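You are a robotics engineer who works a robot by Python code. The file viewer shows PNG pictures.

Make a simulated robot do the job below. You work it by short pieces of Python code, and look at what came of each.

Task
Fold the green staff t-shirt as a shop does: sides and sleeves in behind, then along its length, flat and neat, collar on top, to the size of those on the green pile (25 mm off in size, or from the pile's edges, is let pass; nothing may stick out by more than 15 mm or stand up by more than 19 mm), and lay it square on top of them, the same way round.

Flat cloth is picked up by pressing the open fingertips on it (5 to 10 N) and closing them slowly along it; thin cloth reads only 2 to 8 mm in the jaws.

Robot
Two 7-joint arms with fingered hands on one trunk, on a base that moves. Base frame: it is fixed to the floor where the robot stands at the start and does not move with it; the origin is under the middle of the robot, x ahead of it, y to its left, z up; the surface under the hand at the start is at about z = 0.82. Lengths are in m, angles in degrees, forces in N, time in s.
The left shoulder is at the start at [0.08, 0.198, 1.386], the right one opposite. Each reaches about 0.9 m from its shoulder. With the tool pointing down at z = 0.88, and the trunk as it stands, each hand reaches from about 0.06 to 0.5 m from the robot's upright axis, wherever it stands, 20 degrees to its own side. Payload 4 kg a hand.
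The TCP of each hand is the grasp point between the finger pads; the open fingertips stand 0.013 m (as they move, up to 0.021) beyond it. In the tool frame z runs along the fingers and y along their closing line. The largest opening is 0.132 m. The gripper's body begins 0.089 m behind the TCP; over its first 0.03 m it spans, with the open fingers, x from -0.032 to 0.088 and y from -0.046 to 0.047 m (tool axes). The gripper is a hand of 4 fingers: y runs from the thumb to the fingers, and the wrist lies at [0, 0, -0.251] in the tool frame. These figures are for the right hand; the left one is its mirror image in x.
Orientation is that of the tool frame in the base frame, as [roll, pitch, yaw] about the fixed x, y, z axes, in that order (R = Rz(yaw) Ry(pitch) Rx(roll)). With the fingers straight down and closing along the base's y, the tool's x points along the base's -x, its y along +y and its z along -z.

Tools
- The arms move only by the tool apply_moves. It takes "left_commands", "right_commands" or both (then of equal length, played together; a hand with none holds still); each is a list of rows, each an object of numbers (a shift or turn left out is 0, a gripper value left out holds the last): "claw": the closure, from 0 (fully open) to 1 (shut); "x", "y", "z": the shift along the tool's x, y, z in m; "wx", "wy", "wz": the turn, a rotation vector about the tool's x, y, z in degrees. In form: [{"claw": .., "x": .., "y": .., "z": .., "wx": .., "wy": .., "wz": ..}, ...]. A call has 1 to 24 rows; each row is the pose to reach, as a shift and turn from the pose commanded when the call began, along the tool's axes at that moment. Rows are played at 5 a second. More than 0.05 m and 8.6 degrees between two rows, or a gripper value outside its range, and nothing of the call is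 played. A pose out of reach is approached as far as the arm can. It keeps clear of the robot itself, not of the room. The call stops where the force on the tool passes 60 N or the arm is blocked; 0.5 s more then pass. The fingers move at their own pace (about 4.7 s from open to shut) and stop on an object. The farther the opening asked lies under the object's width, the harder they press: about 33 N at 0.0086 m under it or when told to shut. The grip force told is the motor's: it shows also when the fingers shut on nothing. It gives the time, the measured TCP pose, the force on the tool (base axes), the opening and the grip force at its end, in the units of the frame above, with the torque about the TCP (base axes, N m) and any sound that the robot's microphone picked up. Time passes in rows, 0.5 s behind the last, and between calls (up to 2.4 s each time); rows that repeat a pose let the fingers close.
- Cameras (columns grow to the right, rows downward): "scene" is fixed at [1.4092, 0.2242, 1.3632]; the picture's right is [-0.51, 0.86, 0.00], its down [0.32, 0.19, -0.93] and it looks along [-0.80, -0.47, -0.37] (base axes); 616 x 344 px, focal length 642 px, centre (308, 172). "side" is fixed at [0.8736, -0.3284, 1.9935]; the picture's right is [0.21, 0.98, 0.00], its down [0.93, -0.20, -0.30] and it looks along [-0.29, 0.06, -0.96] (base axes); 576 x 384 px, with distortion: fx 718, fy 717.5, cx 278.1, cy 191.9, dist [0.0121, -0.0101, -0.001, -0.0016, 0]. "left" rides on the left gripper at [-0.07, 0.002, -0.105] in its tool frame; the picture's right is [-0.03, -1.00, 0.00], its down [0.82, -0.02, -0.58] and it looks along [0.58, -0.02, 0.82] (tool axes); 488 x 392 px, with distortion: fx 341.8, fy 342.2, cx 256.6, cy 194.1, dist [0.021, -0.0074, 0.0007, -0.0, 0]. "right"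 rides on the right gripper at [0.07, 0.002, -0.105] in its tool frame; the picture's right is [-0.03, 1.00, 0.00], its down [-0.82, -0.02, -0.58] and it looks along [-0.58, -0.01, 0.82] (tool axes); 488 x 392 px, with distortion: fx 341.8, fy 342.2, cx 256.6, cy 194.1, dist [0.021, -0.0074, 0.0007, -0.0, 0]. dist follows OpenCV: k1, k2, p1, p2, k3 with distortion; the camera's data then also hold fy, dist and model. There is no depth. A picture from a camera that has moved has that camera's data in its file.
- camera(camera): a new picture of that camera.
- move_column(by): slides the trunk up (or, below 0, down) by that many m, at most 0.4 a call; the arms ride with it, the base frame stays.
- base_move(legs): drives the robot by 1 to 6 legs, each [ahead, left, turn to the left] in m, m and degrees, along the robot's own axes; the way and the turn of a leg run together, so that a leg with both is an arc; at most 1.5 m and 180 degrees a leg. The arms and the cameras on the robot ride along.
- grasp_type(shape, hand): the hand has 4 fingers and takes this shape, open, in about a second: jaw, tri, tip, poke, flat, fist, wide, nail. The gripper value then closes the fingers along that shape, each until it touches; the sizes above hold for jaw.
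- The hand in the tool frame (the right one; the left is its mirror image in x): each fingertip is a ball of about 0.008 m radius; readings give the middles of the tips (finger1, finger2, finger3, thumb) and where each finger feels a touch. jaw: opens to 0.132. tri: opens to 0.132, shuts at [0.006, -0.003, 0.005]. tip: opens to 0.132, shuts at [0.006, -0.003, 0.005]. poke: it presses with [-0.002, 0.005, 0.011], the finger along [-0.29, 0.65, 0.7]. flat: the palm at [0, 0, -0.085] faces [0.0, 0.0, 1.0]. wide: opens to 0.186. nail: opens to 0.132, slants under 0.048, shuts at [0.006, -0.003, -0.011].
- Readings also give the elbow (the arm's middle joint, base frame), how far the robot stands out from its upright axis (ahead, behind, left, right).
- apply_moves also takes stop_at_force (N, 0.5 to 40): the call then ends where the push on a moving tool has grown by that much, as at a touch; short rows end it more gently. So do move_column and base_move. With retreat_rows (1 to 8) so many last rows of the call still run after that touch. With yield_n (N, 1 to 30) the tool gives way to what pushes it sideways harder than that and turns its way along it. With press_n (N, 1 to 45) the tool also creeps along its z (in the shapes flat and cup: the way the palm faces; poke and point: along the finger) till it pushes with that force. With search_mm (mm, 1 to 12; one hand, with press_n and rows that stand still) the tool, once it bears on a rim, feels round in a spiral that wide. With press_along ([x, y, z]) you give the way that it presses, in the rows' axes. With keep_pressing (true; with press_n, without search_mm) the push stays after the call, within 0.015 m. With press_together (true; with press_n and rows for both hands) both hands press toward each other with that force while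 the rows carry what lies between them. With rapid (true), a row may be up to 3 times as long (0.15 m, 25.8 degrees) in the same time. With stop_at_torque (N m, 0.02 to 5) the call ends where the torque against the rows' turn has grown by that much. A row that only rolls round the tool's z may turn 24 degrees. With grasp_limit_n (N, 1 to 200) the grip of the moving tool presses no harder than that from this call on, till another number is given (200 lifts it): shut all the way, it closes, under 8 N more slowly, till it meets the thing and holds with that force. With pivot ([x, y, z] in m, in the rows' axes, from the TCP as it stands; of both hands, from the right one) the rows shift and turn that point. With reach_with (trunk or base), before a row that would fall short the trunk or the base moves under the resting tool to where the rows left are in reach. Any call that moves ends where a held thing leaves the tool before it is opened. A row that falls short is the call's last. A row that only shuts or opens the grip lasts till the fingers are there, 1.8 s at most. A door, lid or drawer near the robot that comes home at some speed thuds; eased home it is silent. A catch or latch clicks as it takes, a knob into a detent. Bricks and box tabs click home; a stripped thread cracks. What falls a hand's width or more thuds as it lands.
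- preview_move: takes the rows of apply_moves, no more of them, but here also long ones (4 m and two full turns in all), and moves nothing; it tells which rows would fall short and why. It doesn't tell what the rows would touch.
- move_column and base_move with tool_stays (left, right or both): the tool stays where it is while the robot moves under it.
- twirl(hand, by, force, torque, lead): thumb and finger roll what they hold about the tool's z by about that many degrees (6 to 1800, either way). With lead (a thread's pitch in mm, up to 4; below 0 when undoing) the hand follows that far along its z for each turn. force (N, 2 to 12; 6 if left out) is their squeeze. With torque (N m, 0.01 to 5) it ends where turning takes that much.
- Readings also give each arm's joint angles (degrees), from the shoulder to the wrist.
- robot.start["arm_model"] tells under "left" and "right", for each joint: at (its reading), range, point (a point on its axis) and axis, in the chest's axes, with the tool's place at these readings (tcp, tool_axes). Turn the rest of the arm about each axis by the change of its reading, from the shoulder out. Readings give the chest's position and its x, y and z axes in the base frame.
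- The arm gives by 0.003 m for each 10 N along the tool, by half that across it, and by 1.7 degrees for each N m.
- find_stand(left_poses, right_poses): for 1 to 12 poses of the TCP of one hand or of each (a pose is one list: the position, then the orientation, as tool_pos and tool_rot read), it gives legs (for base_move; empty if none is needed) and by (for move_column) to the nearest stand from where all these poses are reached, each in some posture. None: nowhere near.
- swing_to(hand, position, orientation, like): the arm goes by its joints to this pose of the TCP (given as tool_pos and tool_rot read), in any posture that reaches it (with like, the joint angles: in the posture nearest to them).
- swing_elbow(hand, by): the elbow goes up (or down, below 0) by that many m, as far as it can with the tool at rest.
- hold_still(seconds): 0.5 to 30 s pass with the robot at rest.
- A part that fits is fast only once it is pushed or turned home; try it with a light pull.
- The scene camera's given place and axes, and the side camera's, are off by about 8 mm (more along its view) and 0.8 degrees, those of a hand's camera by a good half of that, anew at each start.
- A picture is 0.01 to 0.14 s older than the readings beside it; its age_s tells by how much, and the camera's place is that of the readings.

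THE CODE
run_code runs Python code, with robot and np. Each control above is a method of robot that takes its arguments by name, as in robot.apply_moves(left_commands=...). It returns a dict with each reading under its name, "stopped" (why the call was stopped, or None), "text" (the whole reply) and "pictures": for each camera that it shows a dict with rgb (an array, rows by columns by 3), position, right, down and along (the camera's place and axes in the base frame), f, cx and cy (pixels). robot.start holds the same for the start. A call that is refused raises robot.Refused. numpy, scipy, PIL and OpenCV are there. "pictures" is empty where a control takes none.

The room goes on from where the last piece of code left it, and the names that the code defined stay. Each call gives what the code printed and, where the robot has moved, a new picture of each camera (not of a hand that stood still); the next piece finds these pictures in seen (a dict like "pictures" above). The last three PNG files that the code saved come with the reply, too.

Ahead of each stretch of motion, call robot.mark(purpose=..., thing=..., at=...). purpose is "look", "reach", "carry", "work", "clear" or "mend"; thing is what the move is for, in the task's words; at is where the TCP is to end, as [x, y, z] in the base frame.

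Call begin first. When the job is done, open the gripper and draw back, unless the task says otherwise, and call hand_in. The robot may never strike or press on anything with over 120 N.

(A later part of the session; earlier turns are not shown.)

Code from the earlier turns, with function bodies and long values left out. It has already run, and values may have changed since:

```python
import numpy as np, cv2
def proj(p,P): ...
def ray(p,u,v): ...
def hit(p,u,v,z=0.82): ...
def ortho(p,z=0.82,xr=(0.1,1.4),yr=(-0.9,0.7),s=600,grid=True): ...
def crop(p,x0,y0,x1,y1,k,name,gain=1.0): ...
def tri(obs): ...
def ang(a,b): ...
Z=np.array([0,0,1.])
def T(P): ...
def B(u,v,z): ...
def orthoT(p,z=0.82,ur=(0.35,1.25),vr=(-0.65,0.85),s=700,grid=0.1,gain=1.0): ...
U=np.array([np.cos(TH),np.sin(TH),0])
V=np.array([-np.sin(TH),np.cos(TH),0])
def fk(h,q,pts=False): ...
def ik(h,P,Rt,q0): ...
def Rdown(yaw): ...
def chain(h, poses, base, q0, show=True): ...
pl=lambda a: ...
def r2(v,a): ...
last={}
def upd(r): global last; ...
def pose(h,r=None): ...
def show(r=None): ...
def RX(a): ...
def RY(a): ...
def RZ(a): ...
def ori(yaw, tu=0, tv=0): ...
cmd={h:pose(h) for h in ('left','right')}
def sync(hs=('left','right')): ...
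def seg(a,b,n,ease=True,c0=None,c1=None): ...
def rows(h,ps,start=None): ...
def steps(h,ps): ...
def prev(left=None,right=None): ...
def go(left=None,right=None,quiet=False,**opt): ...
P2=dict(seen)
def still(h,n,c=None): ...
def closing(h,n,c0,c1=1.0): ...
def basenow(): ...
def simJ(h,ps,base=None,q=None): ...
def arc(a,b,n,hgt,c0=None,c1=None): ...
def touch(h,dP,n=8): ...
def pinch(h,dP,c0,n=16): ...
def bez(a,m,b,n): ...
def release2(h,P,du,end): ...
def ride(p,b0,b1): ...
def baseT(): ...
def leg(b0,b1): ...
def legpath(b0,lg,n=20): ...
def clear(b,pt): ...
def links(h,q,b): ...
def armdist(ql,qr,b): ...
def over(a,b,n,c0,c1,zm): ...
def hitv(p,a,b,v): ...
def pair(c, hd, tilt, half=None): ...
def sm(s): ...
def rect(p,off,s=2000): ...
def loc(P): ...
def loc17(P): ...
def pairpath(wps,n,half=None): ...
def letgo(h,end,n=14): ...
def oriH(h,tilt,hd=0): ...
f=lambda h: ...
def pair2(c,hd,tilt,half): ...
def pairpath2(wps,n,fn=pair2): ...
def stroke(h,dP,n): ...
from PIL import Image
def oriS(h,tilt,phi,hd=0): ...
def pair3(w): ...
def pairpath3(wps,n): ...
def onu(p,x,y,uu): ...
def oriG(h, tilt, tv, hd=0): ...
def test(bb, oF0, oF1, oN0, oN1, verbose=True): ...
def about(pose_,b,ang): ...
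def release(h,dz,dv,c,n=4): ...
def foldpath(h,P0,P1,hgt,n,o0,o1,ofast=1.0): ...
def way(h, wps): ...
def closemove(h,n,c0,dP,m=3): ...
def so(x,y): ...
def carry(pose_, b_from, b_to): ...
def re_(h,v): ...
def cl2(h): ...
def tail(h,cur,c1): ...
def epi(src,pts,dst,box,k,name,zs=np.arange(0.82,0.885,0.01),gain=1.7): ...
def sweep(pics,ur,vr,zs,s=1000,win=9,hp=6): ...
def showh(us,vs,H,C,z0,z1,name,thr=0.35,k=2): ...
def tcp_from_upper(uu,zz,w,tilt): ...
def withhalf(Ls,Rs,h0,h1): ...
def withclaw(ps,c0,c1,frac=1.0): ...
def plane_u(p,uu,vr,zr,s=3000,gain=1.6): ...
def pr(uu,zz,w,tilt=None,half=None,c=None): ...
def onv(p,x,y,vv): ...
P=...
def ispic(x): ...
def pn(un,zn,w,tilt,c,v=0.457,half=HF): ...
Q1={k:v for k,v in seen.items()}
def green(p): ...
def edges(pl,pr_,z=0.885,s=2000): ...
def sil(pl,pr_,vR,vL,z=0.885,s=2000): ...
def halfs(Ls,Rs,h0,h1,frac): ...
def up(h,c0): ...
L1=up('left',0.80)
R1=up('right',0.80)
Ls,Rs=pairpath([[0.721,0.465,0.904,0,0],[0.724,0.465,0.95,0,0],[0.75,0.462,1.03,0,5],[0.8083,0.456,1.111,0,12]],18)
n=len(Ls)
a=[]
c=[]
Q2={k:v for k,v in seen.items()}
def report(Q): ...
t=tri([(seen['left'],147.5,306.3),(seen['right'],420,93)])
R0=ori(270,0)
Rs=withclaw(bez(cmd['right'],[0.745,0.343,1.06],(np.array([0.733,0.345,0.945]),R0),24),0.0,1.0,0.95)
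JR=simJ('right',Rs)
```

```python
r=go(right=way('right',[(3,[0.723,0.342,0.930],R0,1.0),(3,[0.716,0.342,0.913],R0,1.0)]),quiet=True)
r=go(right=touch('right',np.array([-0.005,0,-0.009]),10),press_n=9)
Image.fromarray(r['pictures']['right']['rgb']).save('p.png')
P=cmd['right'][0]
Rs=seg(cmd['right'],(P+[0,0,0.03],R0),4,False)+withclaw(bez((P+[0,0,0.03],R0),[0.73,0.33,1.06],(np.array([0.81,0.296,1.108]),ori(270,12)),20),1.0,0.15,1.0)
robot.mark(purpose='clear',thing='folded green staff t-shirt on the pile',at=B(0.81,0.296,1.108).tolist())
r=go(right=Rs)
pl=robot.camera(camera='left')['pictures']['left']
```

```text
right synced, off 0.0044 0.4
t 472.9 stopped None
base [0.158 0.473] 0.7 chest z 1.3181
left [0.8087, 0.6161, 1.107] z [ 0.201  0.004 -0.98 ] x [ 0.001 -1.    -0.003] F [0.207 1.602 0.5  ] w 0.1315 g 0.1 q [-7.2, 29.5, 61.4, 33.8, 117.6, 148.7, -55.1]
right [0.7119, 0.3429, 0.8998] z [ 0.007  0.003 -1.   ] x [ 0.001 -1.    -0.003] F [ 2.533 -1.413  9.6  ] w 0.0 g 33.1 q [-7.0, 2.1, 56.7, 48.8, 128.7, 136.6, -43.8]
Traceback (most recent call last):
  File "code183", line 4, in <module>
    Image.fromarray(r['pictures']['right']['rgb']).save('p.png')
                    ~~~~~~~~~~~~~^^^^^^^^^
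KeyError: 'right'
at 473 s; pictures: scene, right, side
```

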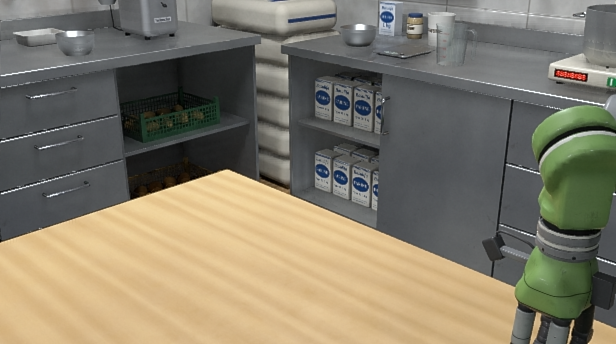

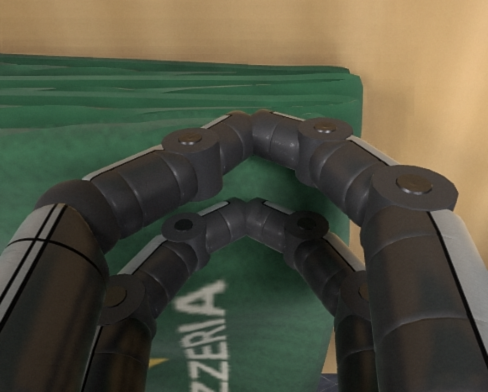

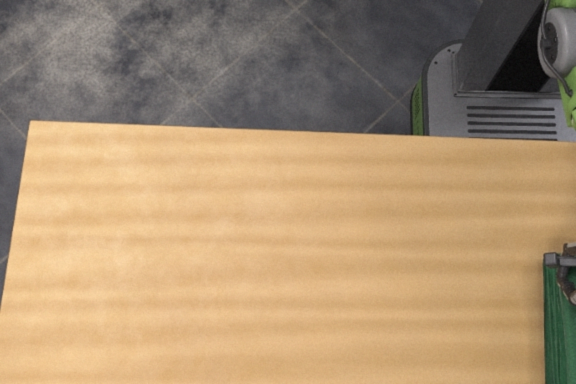

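```python
P=cmd['right'][0]
Rs=seg(cmd['right'],(P+[0,0,0.03],R0),4,False)+withclaw(bez((P+[0,0,0.03],R0),[0.73,0.33,1.06],(np.array([0.81,0.296,1.108]),ori(270,12)),20),1.0,0.1,1.0)
robot.mark(purpose='clear',thing='folded green staff t-shirt on the pile',at=B(0.81,0.296,1.108).tolist())
r=go(right=Rs)
pl=robot.camera(camera='left')['pictures']['left']
```

```text
right synced, off 0.0048 0.5
t 478.2 stopped None
base [0.158 0.473] 0.7 chest z 1.3181
left [0.8093, 0.6156, 1.1069] z [ 0.201  0.004 -0.98 ] x [ 0.001 -1.    -0.003] F [0.572 1.387 0.1  ] w 0.1315 g 0.0 q [-7.2, 29.3, 61.7, 33.8, 117.4, 148.9, -55.2]
right [0.8104, 0.2959, 1.1032] z [ 0.199 -0.002 -0.98 ] x [ 0.001 -1.     0.002] F [ 0.084 -1.527 -2.3  ] w 0.1154 g 0.1 q [-1.3, 26.7, 65.2, 32.3, 119.5, 147.8, -58.3]
at 478 s; pictures: scene, right, side
```

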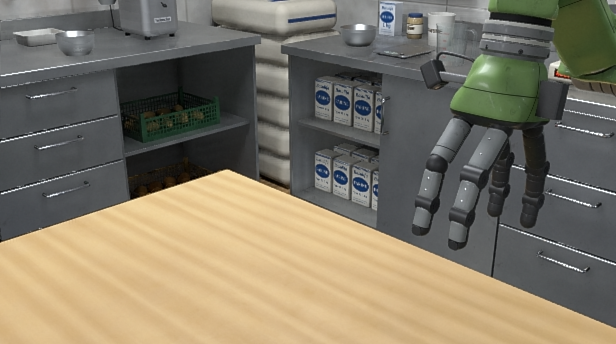

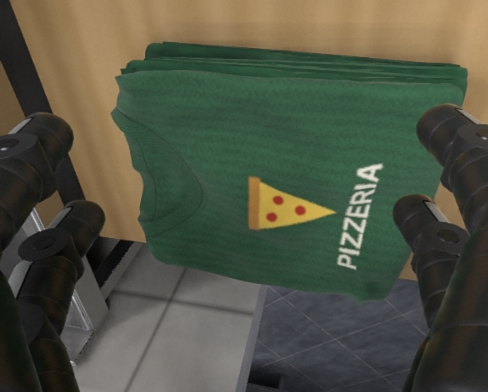

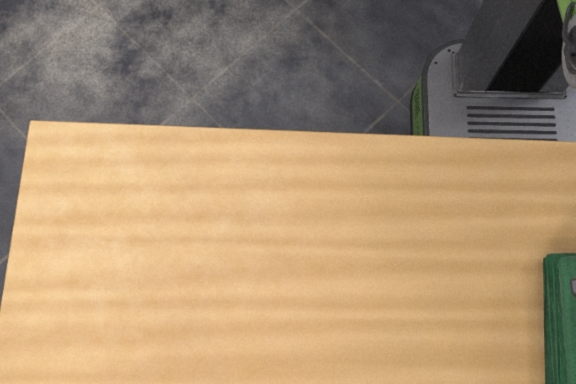

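```python
Q3={'left':pl,'right':seen['right']}
report(Q3)
sil(Q3['left'],Q3['right'],lambda u:np.interp(u,[0.68,0.72,0.85,1.0],[0.32,0.32,0.32,0.323]),lambda u:np.interp(u,[0.68,0.75,0.85,0.95,1.0],[0.61,0.608,0.60,0.588,0.584]))
def sweep2(pics,ur,vr,zs,s=1000,win=5,hp=4,du=(0,0),P1=0.03,P2=0.8):
    us=np.arange(ur[1],ur[0],-1/s);vs=np.arange(vr[1],vr[0],-1/s);Vv,Uu=np.meshgrid(vs,us)
    G=[np.log(p['rgb'].astype(np.float32).sum(2)+10).astype(np.float32) for p in pics];M=[green(p).astype(np.float32) for p in pics]
    cost=[]
    for z in zs:
        I=[];W=[]
        for p,g,m,d in zip(pics,G,M,du):
            uv=proj(p,(Uu+d)[...,None]*U+Vv[...,None]*V+z*Z).astype(np.float32);w=(cv2.remap(m,uv[...,0],uv[...,1],cv2.INTER_LINEAR)>0.9).astype(np.float32)
            a=cv2.remap(g,uv[...,0],uv[...,1],cv2.INTER_CUBIC);f=lambda sg:cv2.GaussianBlur(a*w,(0,0),sg)/(cv2.GaussianBlur(w,(0,0),sg)+1e-4)
            I.append(np.clip(f(1.0)-f(hp),-0.05,0.05)*w);W.append(w)
        w=W[0]*W[1];bl=lambda x:cv2.GaussianBlur(x*w,(0,0),win)
        cost.append(1-np.where(w>0,bl(I[0]*I[1])/np.sqrt(bl(I[0]**2)*bl(I[1]**2)+1e-12),0))
    Cc=np.array(cost,np.float32).transpose(1,2,0);S=np.zeros_like(Cc)
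    def agg(C_):
        L=C_.copy()
        for i in range(1,len(L)):
            p=L[i-1];m=p.min(1,keepdims=True);q=np.minimum(p,m+P2*10)
            q[:,1:]=np.minimum(q[:,1:],p[:,:-1]+P1*10);q[:,:-1]=np.minimum(q[:,:-1],p[:,1:]+P1*10);L[i]+=q-m
        return L
    S=agg(Cc)+agg(Cc[::-1])[::-1]+agg(Cc.transpose(1,0,2)).transpose(1,0,2)+agg(Cc.transpose(1,0,2)[::-1])[::-1].transpose(1,0,2)
    k=S.argmin(2);return us,vs,np.array(zs)[k],1-np.take_along_axis(Cc,k[...,None],2)[...,0]
best=None
for d in (-0.002,-0.001,0,0.001):
    o=sweep2([Q3['left'],Q3['right']],(0.66,1.05),(0.30,0.63),np.arange(0.872,0.93,0.001),du=(0,d));q=o[3][40:350,40:290].mean();print(d,round(q,3))
    if best is None or q>best[0]: best=(q,o)
us,vs,H,C=best[1];showh(us,vs,H,C,0.878,0.928,'h.png',0.12,3)
m=(C>0.25);m[:30]=0;m[370:]=0;m[:,:25]=0;m[:,305:]=0
print(np.round(np.percentile(H[m],[1,10,50,90,99,99.9]),3))
```

```text
0.69 right edge (np.float64(0.304), np.float64(0.694), np.float64(0.899)) left edge (np.float64(0.61), np.float64(0.69), np.float64(0.885))
0.71 right edge (np.float64(0.307), np.float64(0.713), np.float64(0.897)) left edge (np.float64(0.618), np.float64(0.712), np.float64(0.892))
0.73 right edge (np.float64(0.305), np.float64(0.732), np.float64(0.898)) left edge (np.float64(0.616), np.float64(0.731), np.float64(0.891))
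0.75 right edge (np.float64(0.304), np.float64(0.752), np.float64(0.899)) left edge (np.float64(0.612), np.float64(0.75), np.float64(0.888))
0.77 right edge (np.float64(0.303), np.float64(0.771), np.float64(0.9)) left edge (np.float64(0.615), np.float64(0.77), np.float64(0.892))
0.79 right edge (np.float64(0.302), np.float64(0.79), np.float64(0.901)) left edge (np.float64(0.616), np.float64(0.79), np.float64(0.894))
0.81 right edge (np.float64(0.299), np.float64(0.809), np.float64(0.903)) left edge (np.float64(0.616), np.float64(0.809), np.float64(0.895))
0.83 right edge (np.float64(0.298), np.float64(0.827), np.float64(0.904)) left edge (np.float64(0.614), np.float64(0.829), np.float64(0.895))
0.85 right edge (np.float64(0.298), np.float64(0.846), np.float64(0.904)) left edge (np.float64(0.614), np.float64(0.848), np.float64(0.896))
0.87 right edge (np.float64(0.3), np.float64(0.866), np.float64(0.902)) left edge (np.float64(0.613), np.float64(0.867), np.float64(0.898))
0.89 right edge (np.float64(0.3), np.float64(0.884), np.float64(0.903)) left edge (np.float64(0.611), np.float64(0.886), np.float64(0.898))
0.91 right edge (np.float64(0.299), np.float64(0.903), np.float64(0.904)) left edge (np.float64(0.608), np.float64(0.905), np.float64(0.897))
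0.93 right edge (np.float64(0.297), np.float64(0.921), np.float64(0.906)) left edge (np.float64(0.604), np.float64(0.925), np.float64(0.897))
0.95 right edge (np.float64(0.299), np.float64(0.94), np.float64(0.905)) left edge (np.float64(0.602), np.float64(0.944), np.float64(0.897))
0.97 right edge (np.float64(0.299), np.float64(0.959), np.float64(0.905)) left edge (np.float64(0.602), np.float64(0.963), np.float64(0.898))
0.99 right edge (np.float64(0.298), np.float64(0.977), np.float64(0.906)) left edge (np.float64(0.6), np.float64(0.982), np.float64(0.898))
1.01 right edge (np.float64(0.364), np.float64(1.038), np.float64(0.844)) left edge (np.float64(0.594), np.float64(1.004), np.float64(0.894))
-0.002 0.47
-0.001 0.514
0 0.557
0.001 0.579
[0.873 0.883 0.897 0.904 0.907 0.908]
at 478 s; pictures: o2.png, h.png
```

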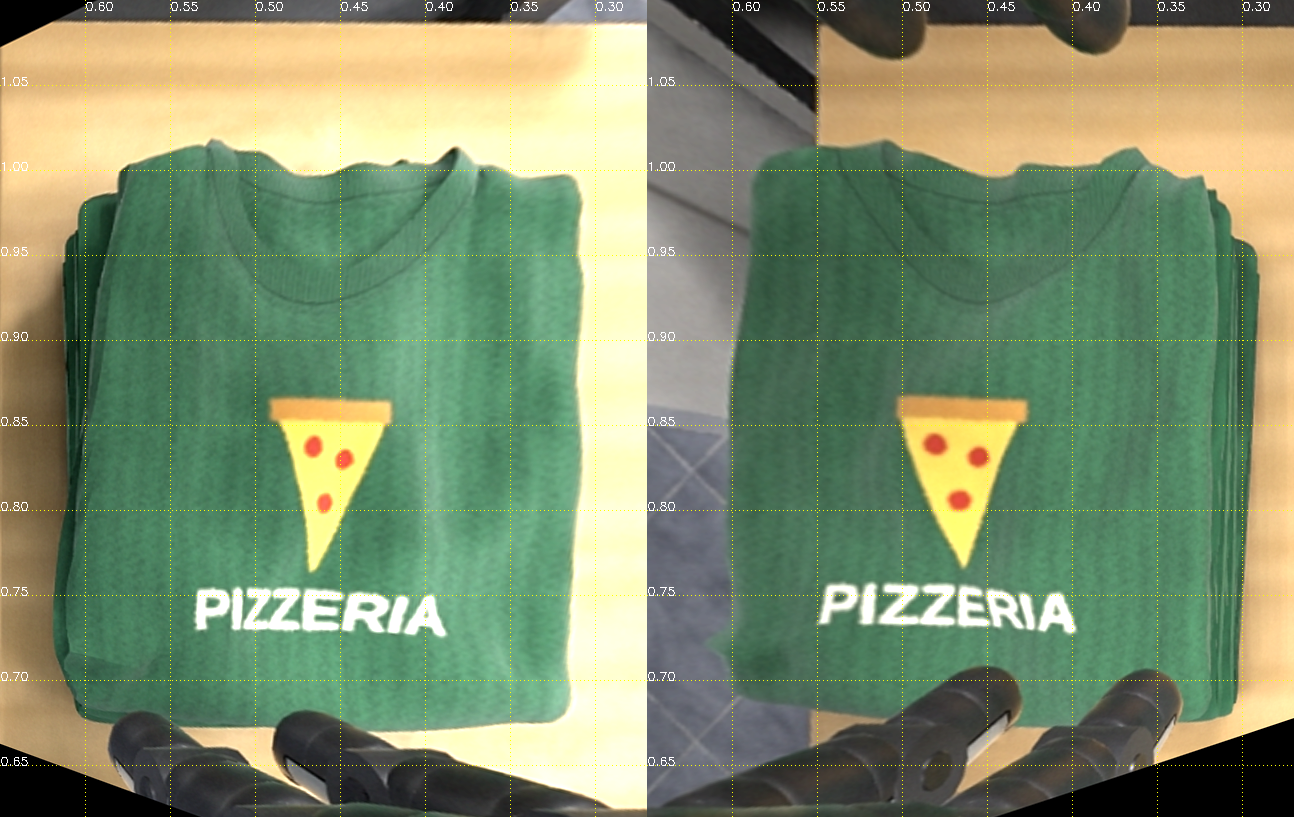

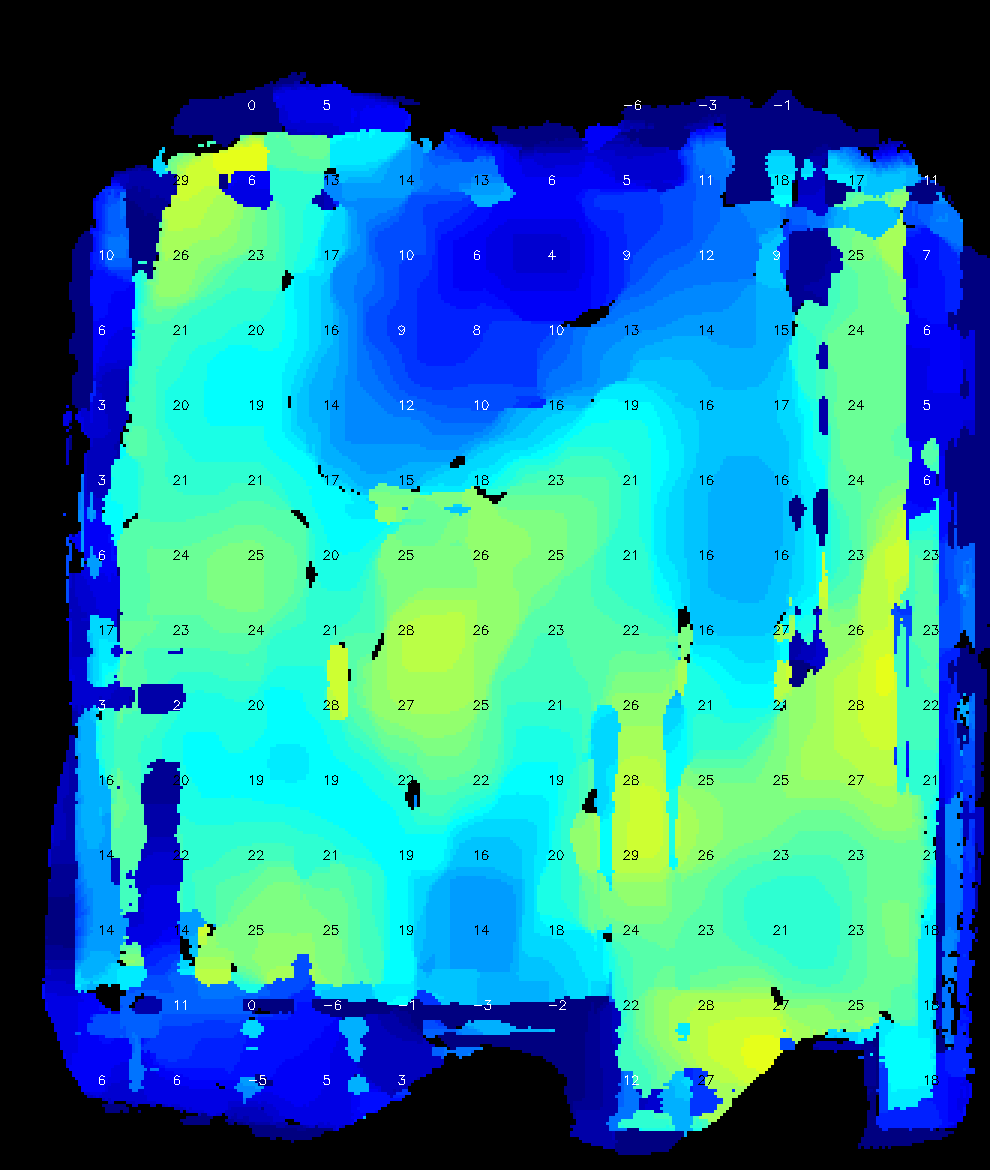

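```python
robot.mark(purpose='work',thing='folded green staff t-shirt, left edge squared to the pile',at=B(0.758,0.629,0.889).tolist())
Ls=withclaw(bez(cmd['left'],[0.762,0.664,1.03],(np.array([0.757,0.654,0.889]),R0),19),0.0,0.62,0.8)
Ls+=seg(Ls[-1][:2],(np.array([0.757,0.646,0.889]),R0),2,False)
JL=simJ('left',Ls);assert JL[:,7].max()<1;print([np.round(p[0],3).tolist() for p in Ls[-7:]])
r=go(Ls,quiet=True);print(r['stopped'],r['left_contact_force'],r['left_gripper_width'])
r=go(stroke('left',[0,-0.0175,0],5),stop_at_force=7)
```

```text
[[0.76, 0.656, 0.933], [0.759, 0.656, 0.92], [0.758, 0.655, 0.908], [0.757, 0.655, 0.897], [0.757, 0.654, 0.889], [0.757, 0.65, 0.889], [0.757, 0.646, 0.889]]
None [1.3, 1.5, 0.3] 0.0496
t 484.3 stopped None
base [0.158 0.473] 0.7 chest z 1.3181
left [0.7567, 0.6288, 0.8857] z [ 0. -0. -1.] x [-0.001 -1.     0.   ] F [ 1.172  2.264 -0.3  ] w 0.0496 g 0.0 q [-5.6, 17.1, 42.8, 43.2, 133.5, 129.2, -41.6]
right [0.8102, 0.2961, 1.1032] z [ 0.199 -0.002 -0.98 ] x [ 0.001 -1.     0.002] F [ 0.615 -1.184 -2.4  ] w 0.1194 g 0.1 q [-1.3, 26.7, 65.2, 32.4, 119.5, 147.7, -58.2]
at 484 s; pictures: scene, right, left, side
```

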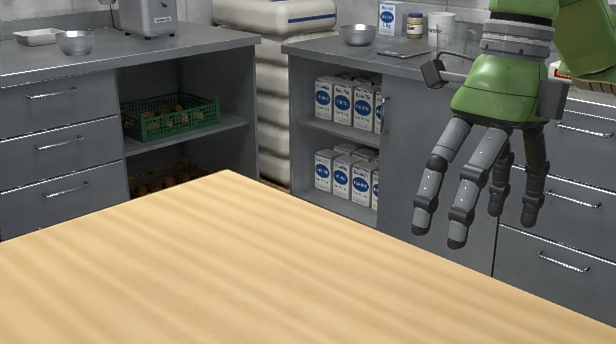

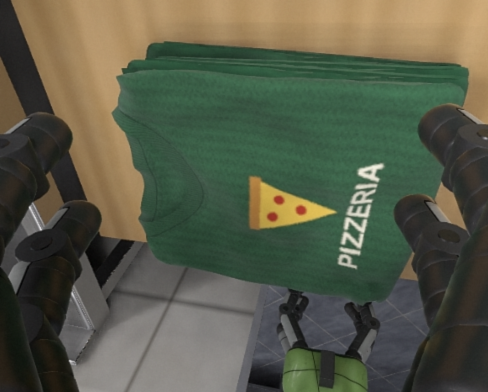

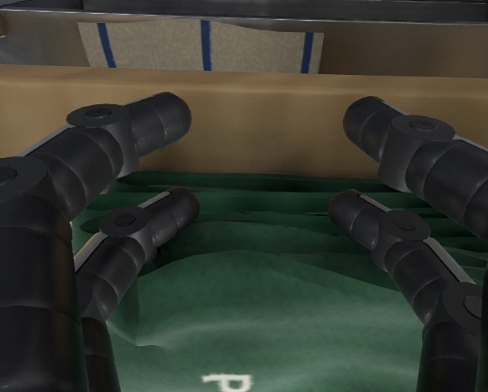

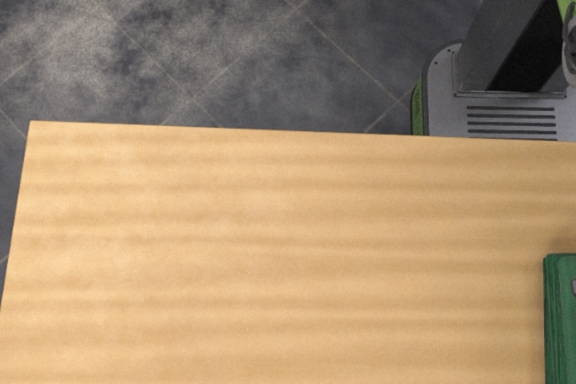

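```python
crop(seen['left'],60,130,440,392,3,'a.png',2.4)
p=seen['left'];print(np.round(T(p['position']),3))
for xy in [(260,174),(260,200),(260,222),(260,238),(260,253),(260,270)]: print(xy,[np.round(T(hit(p,*xy,z)),3)[1] for z in (0.825,0.84,0.86,0.875,0.885,0.895)])
P,R=pose('left');print([np.round(P+R@np.array(t),3).tolist() for t in last['left_fingertips']])
crop(seen['right'],230,240,430,360,6,'b.png',1.8)
```

```text
[0.755 0.698 0.992]
(260, 174) [np.float64(0.594), np.float64(0.603), np.float64(0.616), np.float64(0.625), np.float64(0.631), np.float64(0.638)]
(260, 200) [np.float64(0.575), np.float64(0.586), np.float64(0.601), np.float64(0.612), np.float64(0.62), np.float64(0.627)]
(260, 222) [np.float64(0.558), np.float64(0.571), np.float64(0.587), np.float64(0.6), np.float64(0.609), np.float64(0.617)]
(260, 238) [np.float64(0.544), np.float64(0.558), np.float64(0.577), np.float64(0.591), np.float64(0.6), np.float64(0.609)]
(260, 253) [np.float64(0.531), np.float64(0.546), np.float64(0.566), np.float64(0.581), np.float64(0.591), np.float64(0.601)]
(260, 270) [np.float64(0.514), np.float64(0.53), np.float64(0.553), np.float64(0.569), np.float64(0.58), np.float64(0.591)]
[[0.724, 0.647, 0.879], [0.724, 0.611, 0.881], [0.79, 0.611, 0.881], [0.789, 0.647, 0.88]]
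at 484 s; pictures: a.png, b.png
```

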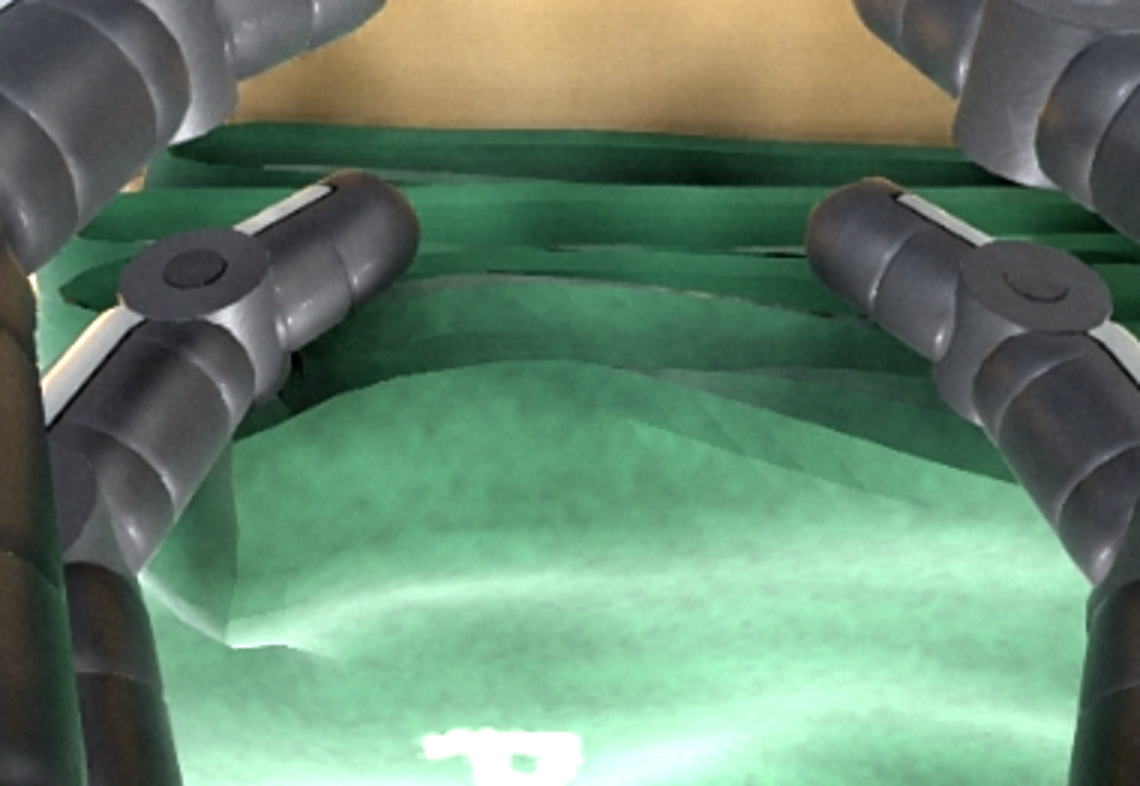

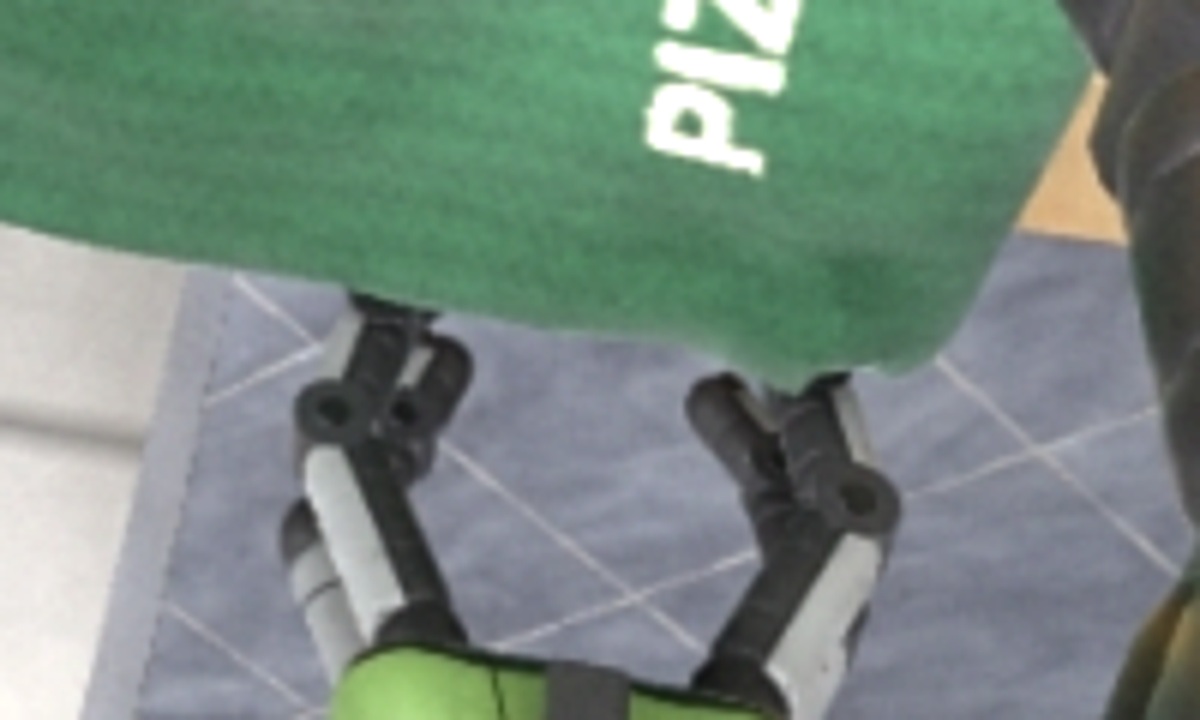

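```python
robot.mark(purpose='clear',thing='folded green staff t-shirt on the pile',at=B(0.81,0.616,1.108).tolist())
P=cmd['left'][0]
Ls=seg(cmd['left'],(P+[0,0.018,0.004],R0),3,False)
Ls+=withclaw(bez(Ls[-1][:2],[0.762,0.665,1.03],(np.array([0.809,0.616,1.108]),ori(270,12)),18),0.62,0.0,0.9)
r=go(Ls)
pr_=robot.camera(camera='right')['pictures']['right']
```

```text
left synced, off 0.0041 0.5
t 489.0 stopped None
base [0.158 0.473] 0.7 chest z 1.3181
left [0.8098, 0.6153, 1.104] z [ 0.201  0.006 -0.98 ] x [ 0.003 -1.    -0.005] F [-0.324  1.259 -0.1  ] w 0.132 g 0.2 q [-7.2, 29.2, 61.3, 34.0, 117.8, 148.3, -54.6]
right [0.8103, 0.296, 1.1031] z [ 0.199 -0.002 -0.98 ] x [ 0.001 -1.     0.002] F [ 0.272 -0.653 -1.   ] w 0.1194 g 0.1 q [-1.3, 26.6, 65.3, 32.4, 119.5, 147.8, -58.3]
at 489 s; pictures: scene, left, side
```

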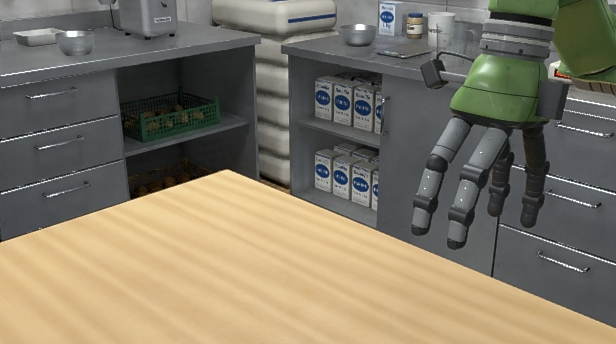

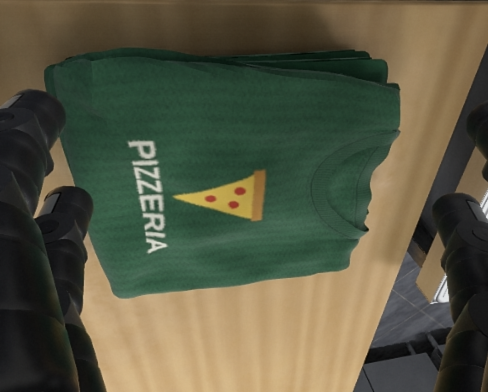

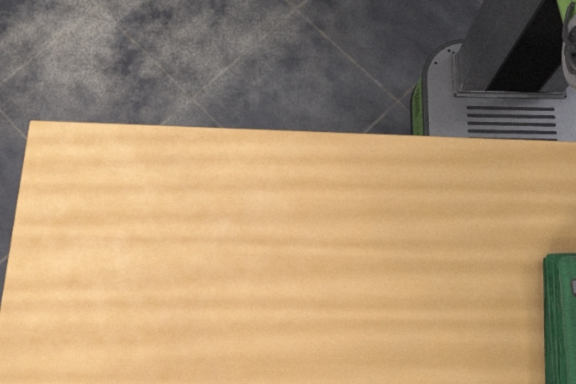

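```python
Q4={'left':seen['left'],'right':pr_}
report(Q4)
best=None
for d in (0,0.001,0.002):
    o=sweep2([Q4['left'],Q4['right']],(0.66,1.05),(0.30,0.63),np.arange(0.872,0.93,0.001),du=(0,d));q=o[3][40:350,40:290].mean()
    if best is None or q>best[0]: best=(q,o)
us,vs,H,C=best[1];showh(us,vs,H,C,0.878,0.928,'h.png',0.12,3)
m=(C>0.25);m[:30]=0;m[370:]=0;m[:,:25]=0;m[:,305:]=0
print(np.round(np.percentile(H[m],[10,50,90,99,99.9]),3))
sil(Q4['left'],Q4['right'],lambda u:np.interp(u,[0.68,0.72,0.85,1.0],[0.32,0.32,0.32,0.323]),lambda u:np.interp(u,[0.68,0.75,0.85,0.95,1.0],[0.603,0.602,0.598,0.588,0.584]))
Image.fromarray(orthoT(Q4['left'],0.882,(0.65,1.05),(0.54,0.64),3000,0.01,2.4)).save('e.png')
```

```text
[0.881 0.897 0.903 0.907 0.911]
0.69 right edge (np.float64(0.304), np.float64(0.694), np.float64(0.899)) left edge (np.float64(0.615), np.float64(0.693), np.float64(0.895))
0.71 right edge (np.float64(0.306), np.float64(0.713), np.float64(0.897)) left edge (np.float64(0.624), np.float64(0.714), np.float64(0.902))
0.73 right edge (np.float64(0.305), np.float64(0.732), np.float64(0.898)) left edge (np.float64(0.618), np.float64(0.732), np.float64(0.898))
0.75 right edge (np.float64(0.304), np.float64(0.752), np.float64(0.899)) left edge (np.float64(0.614), np.float64(0.751), np.float64(0.895))
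0.77 right edge (np.float64(0.302), np.float64(0.771), np.float64(0.9)) left edge (np.float64(0.616), np.float64(0.771), np.float64(0.898))
0.79 right edge (np.float64(0.301), np.float64(0.79), np.float64(0.901)) left edge (np.float64(0.616), np.float64(0.79), np.float64(0.898))
0.81 right edge (np.float64(0.299), np.float64(0.809), np.float64(0.903)) left edge (np.float64(0.615), np.float64(0.809), np.float64(0.898))
0.83 right edge (np.float64(0.297), np.float64(0.827), np.float64(0.904)) left edge (np.float64(0.613), np.float64(0.828), np.float64(0.897))
0.85 right edge (np.float64(0.297), np.float64(0.846), np.float64(0.904)) left edge (np.float64(0.613), np.float64(0.848), np.float64(0.897))
0.87 right edge (np.float64(0.3), np.float64(0.865), np.float64(0.903)) left edge (np.float64(0.612), np.float64(0.866), np.float64(0.899))
0.89 right edge (np.float64(0.3), np.float64(0.884), np.float64(0.903)) left edge (np.float64(0.61), np.float64(0.886), np.float64(0.899))
0.91 right edge (np.float64(0.298), np.float64(0.903), np.float64(0.904)) left edge (np.float64(0.607), np.float64(0.905), np.float64(0.898))
0.93 right edge (np.float64(0.297), np.float64(0.921), np.float64(0.906)) left edge (np.float64(0.603), np.float64(0.925), np.float64(0.896))
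0.95 right edge (np.float64(0.298), np.float64(0.94), np.float64(0.905)) left edge (np.float64(0.601), np.float64(0.944), np.float64(0.896))
0.97 right edge (np.float64(0.299), np.float64(0.959), np.float64(0.905)) left edge (np.float64(0.6), np.float64(0.963), np.float64(0.897))
0.99 right edge (np.float64(0.298), np.float64(0.977), np.float64(0.906)) left edge (np.float64(0.599), np.float64(0.982), np.float64(0.897))
1.01 right edge (np.float64(0.363), np.float64(1.037), np.float64(0.845)) left edge (np.float64(0.592), np.float64(1.005), np.float64(0.892))
at 489 s; pictures: o2.png, h.png, e.png
```

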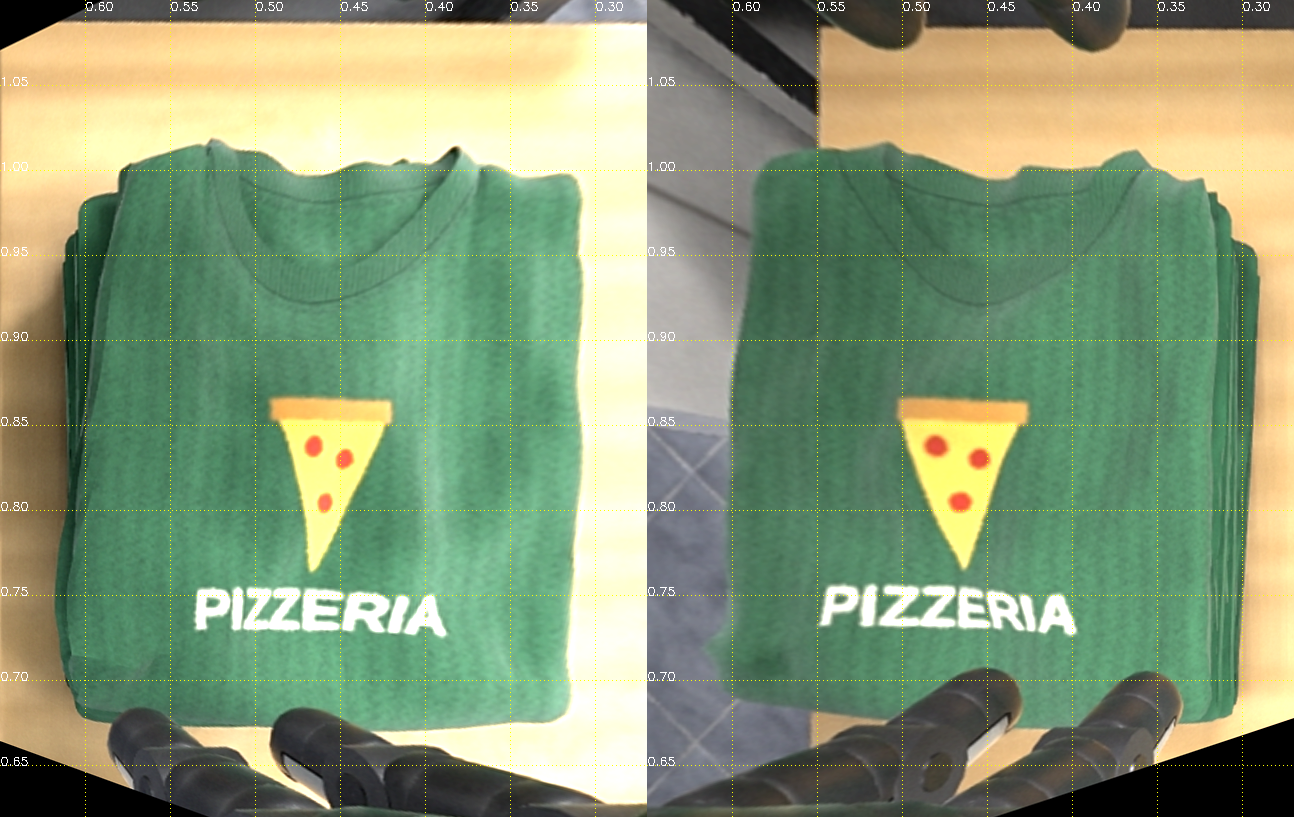

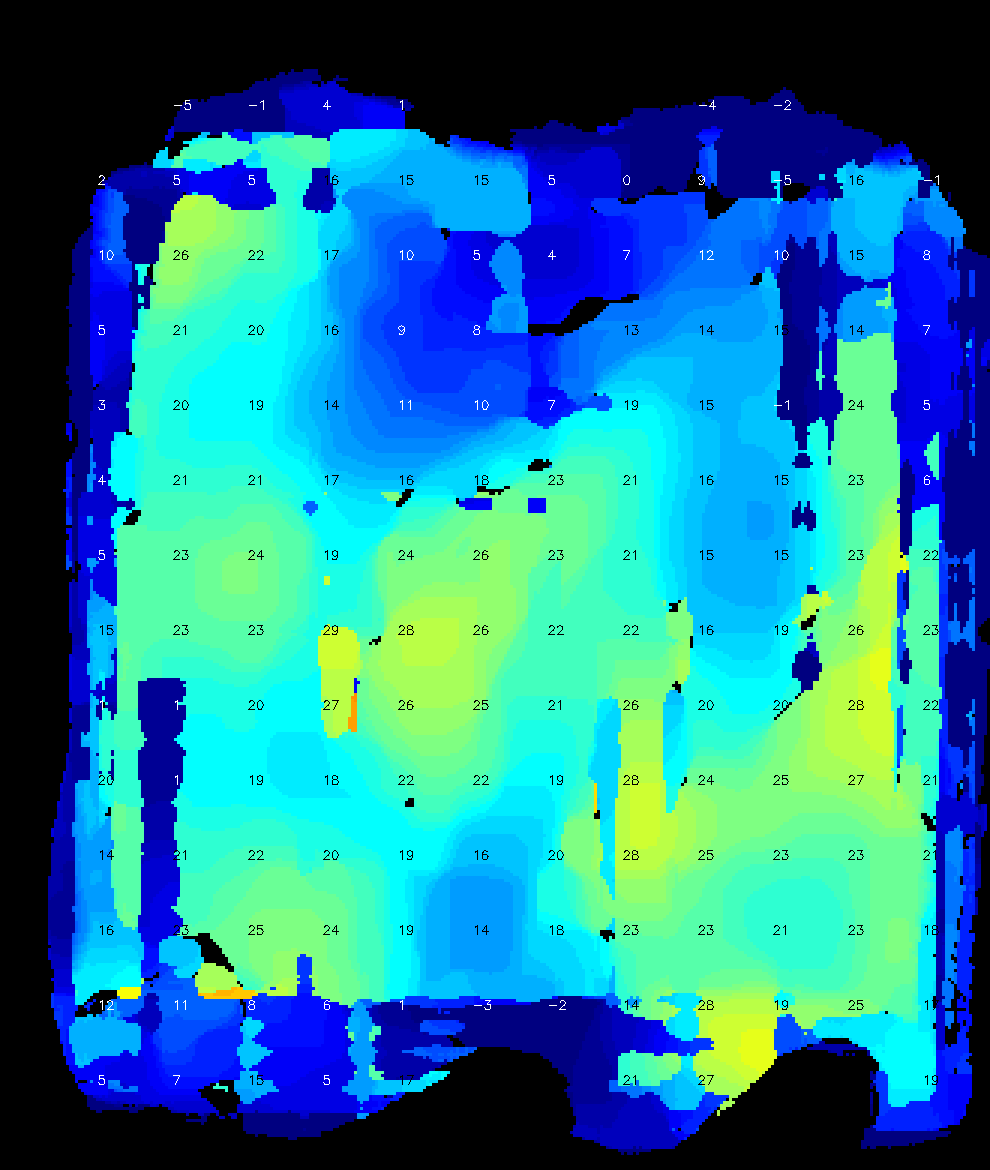

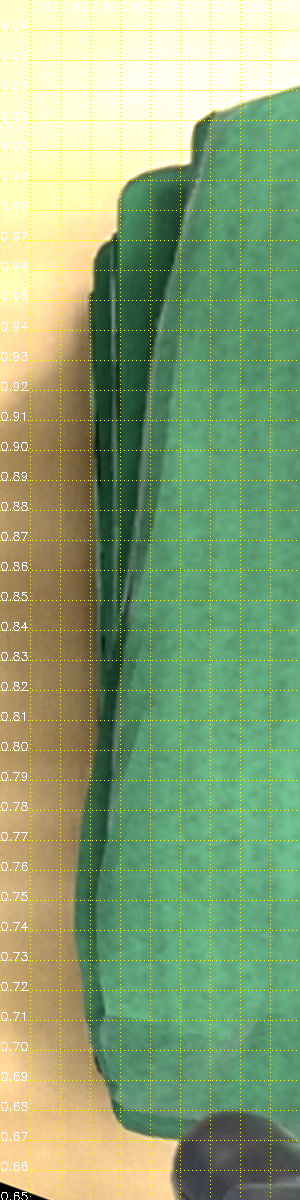

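```python
def strip(p,z,ur,g): return orthoT(p,z,ur,(0.29,0.63),3400,0.01,g)
Image.fromarray(np.vstack([strip(Q4['left'],0.888,(0.65,0.72),2.2),strip(Q4['right'],0.888,(0.65,0.72),1.7),strip(Q2['right'],0.888,(0.65,0.72),1.7),strip(Q1['left'],0.888,(0.65,0.72),2.2)])).save('a.png')
Image.fromarray(np.vstack([strip(Q4['left'],0.888,(0.96,1.05),2.0),strip(Q4['right'],0.888,(0.96,1.05),1.6),orthoT(P2['left'],0.857,(0.96,1.05),(0.30,0.64),3400,0.01,1.6),orthoT(P2['left'],0.853,(0.64,0.70),(0.30,0.64),3400,0.01,1.6)])).save('b.png')
crop(seen['side'],536,240,576,290,16,'c.png',2.0)
```

```text
at 489 s; pictures: a.png, b.png, c.png
```

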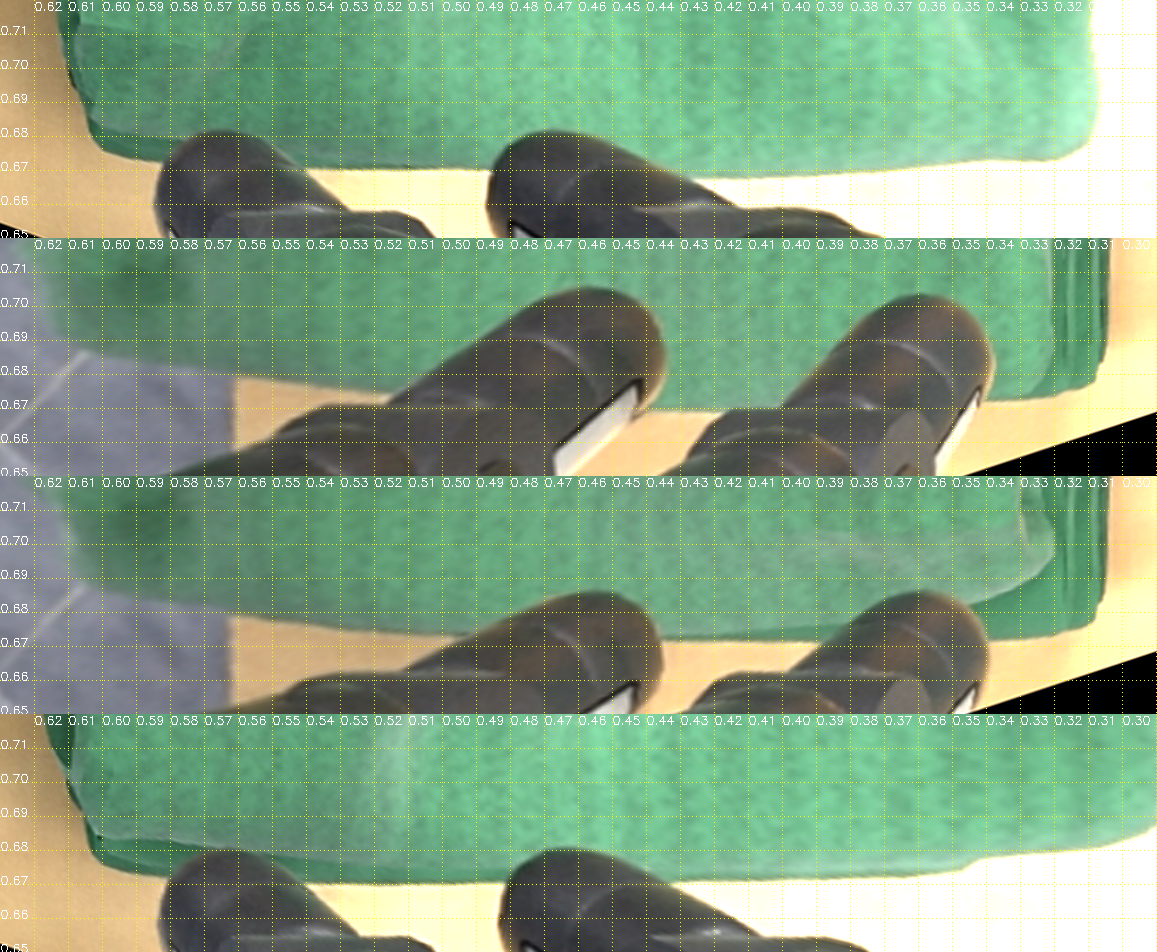

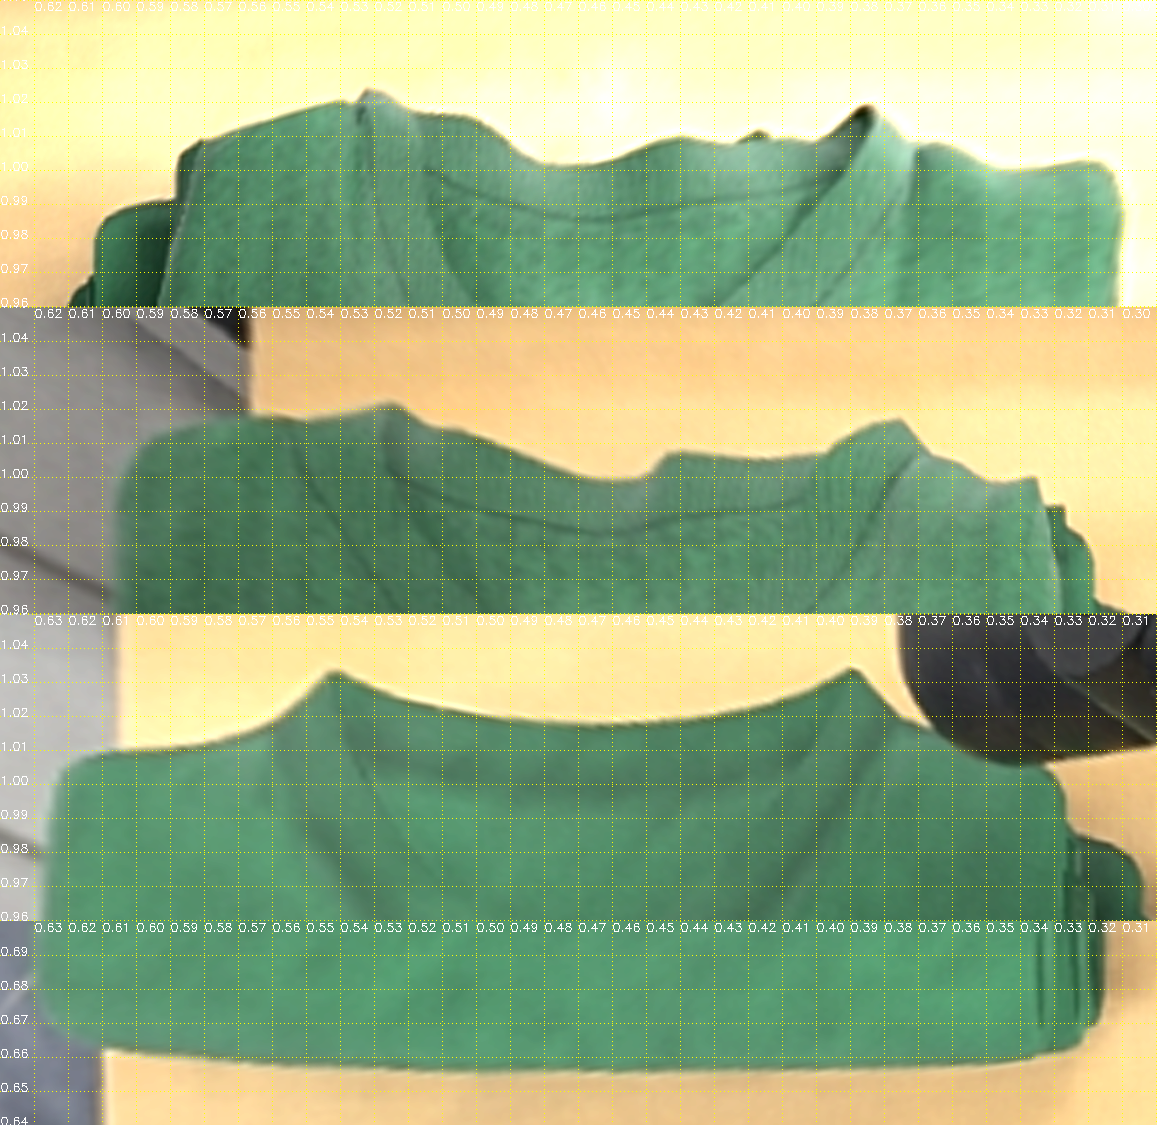

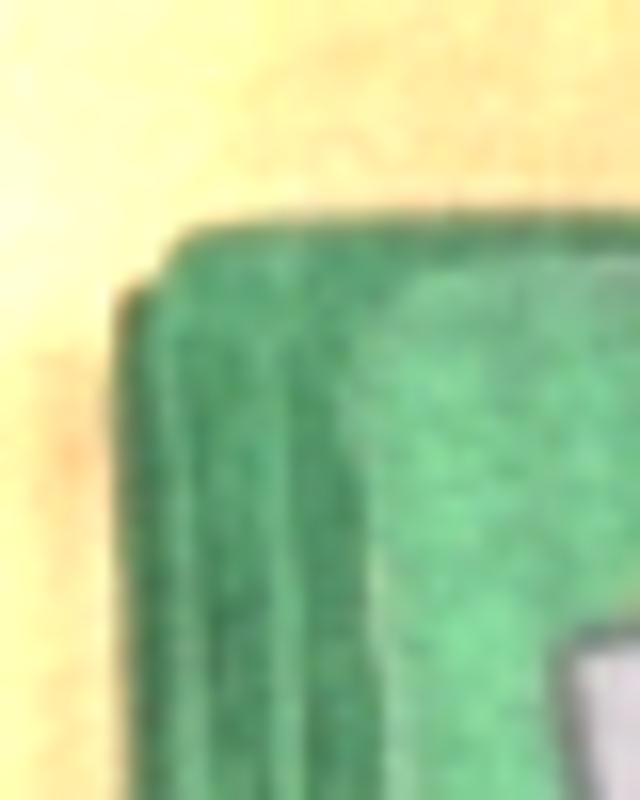

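Request:
hand_in()

```text
Handed in.
```

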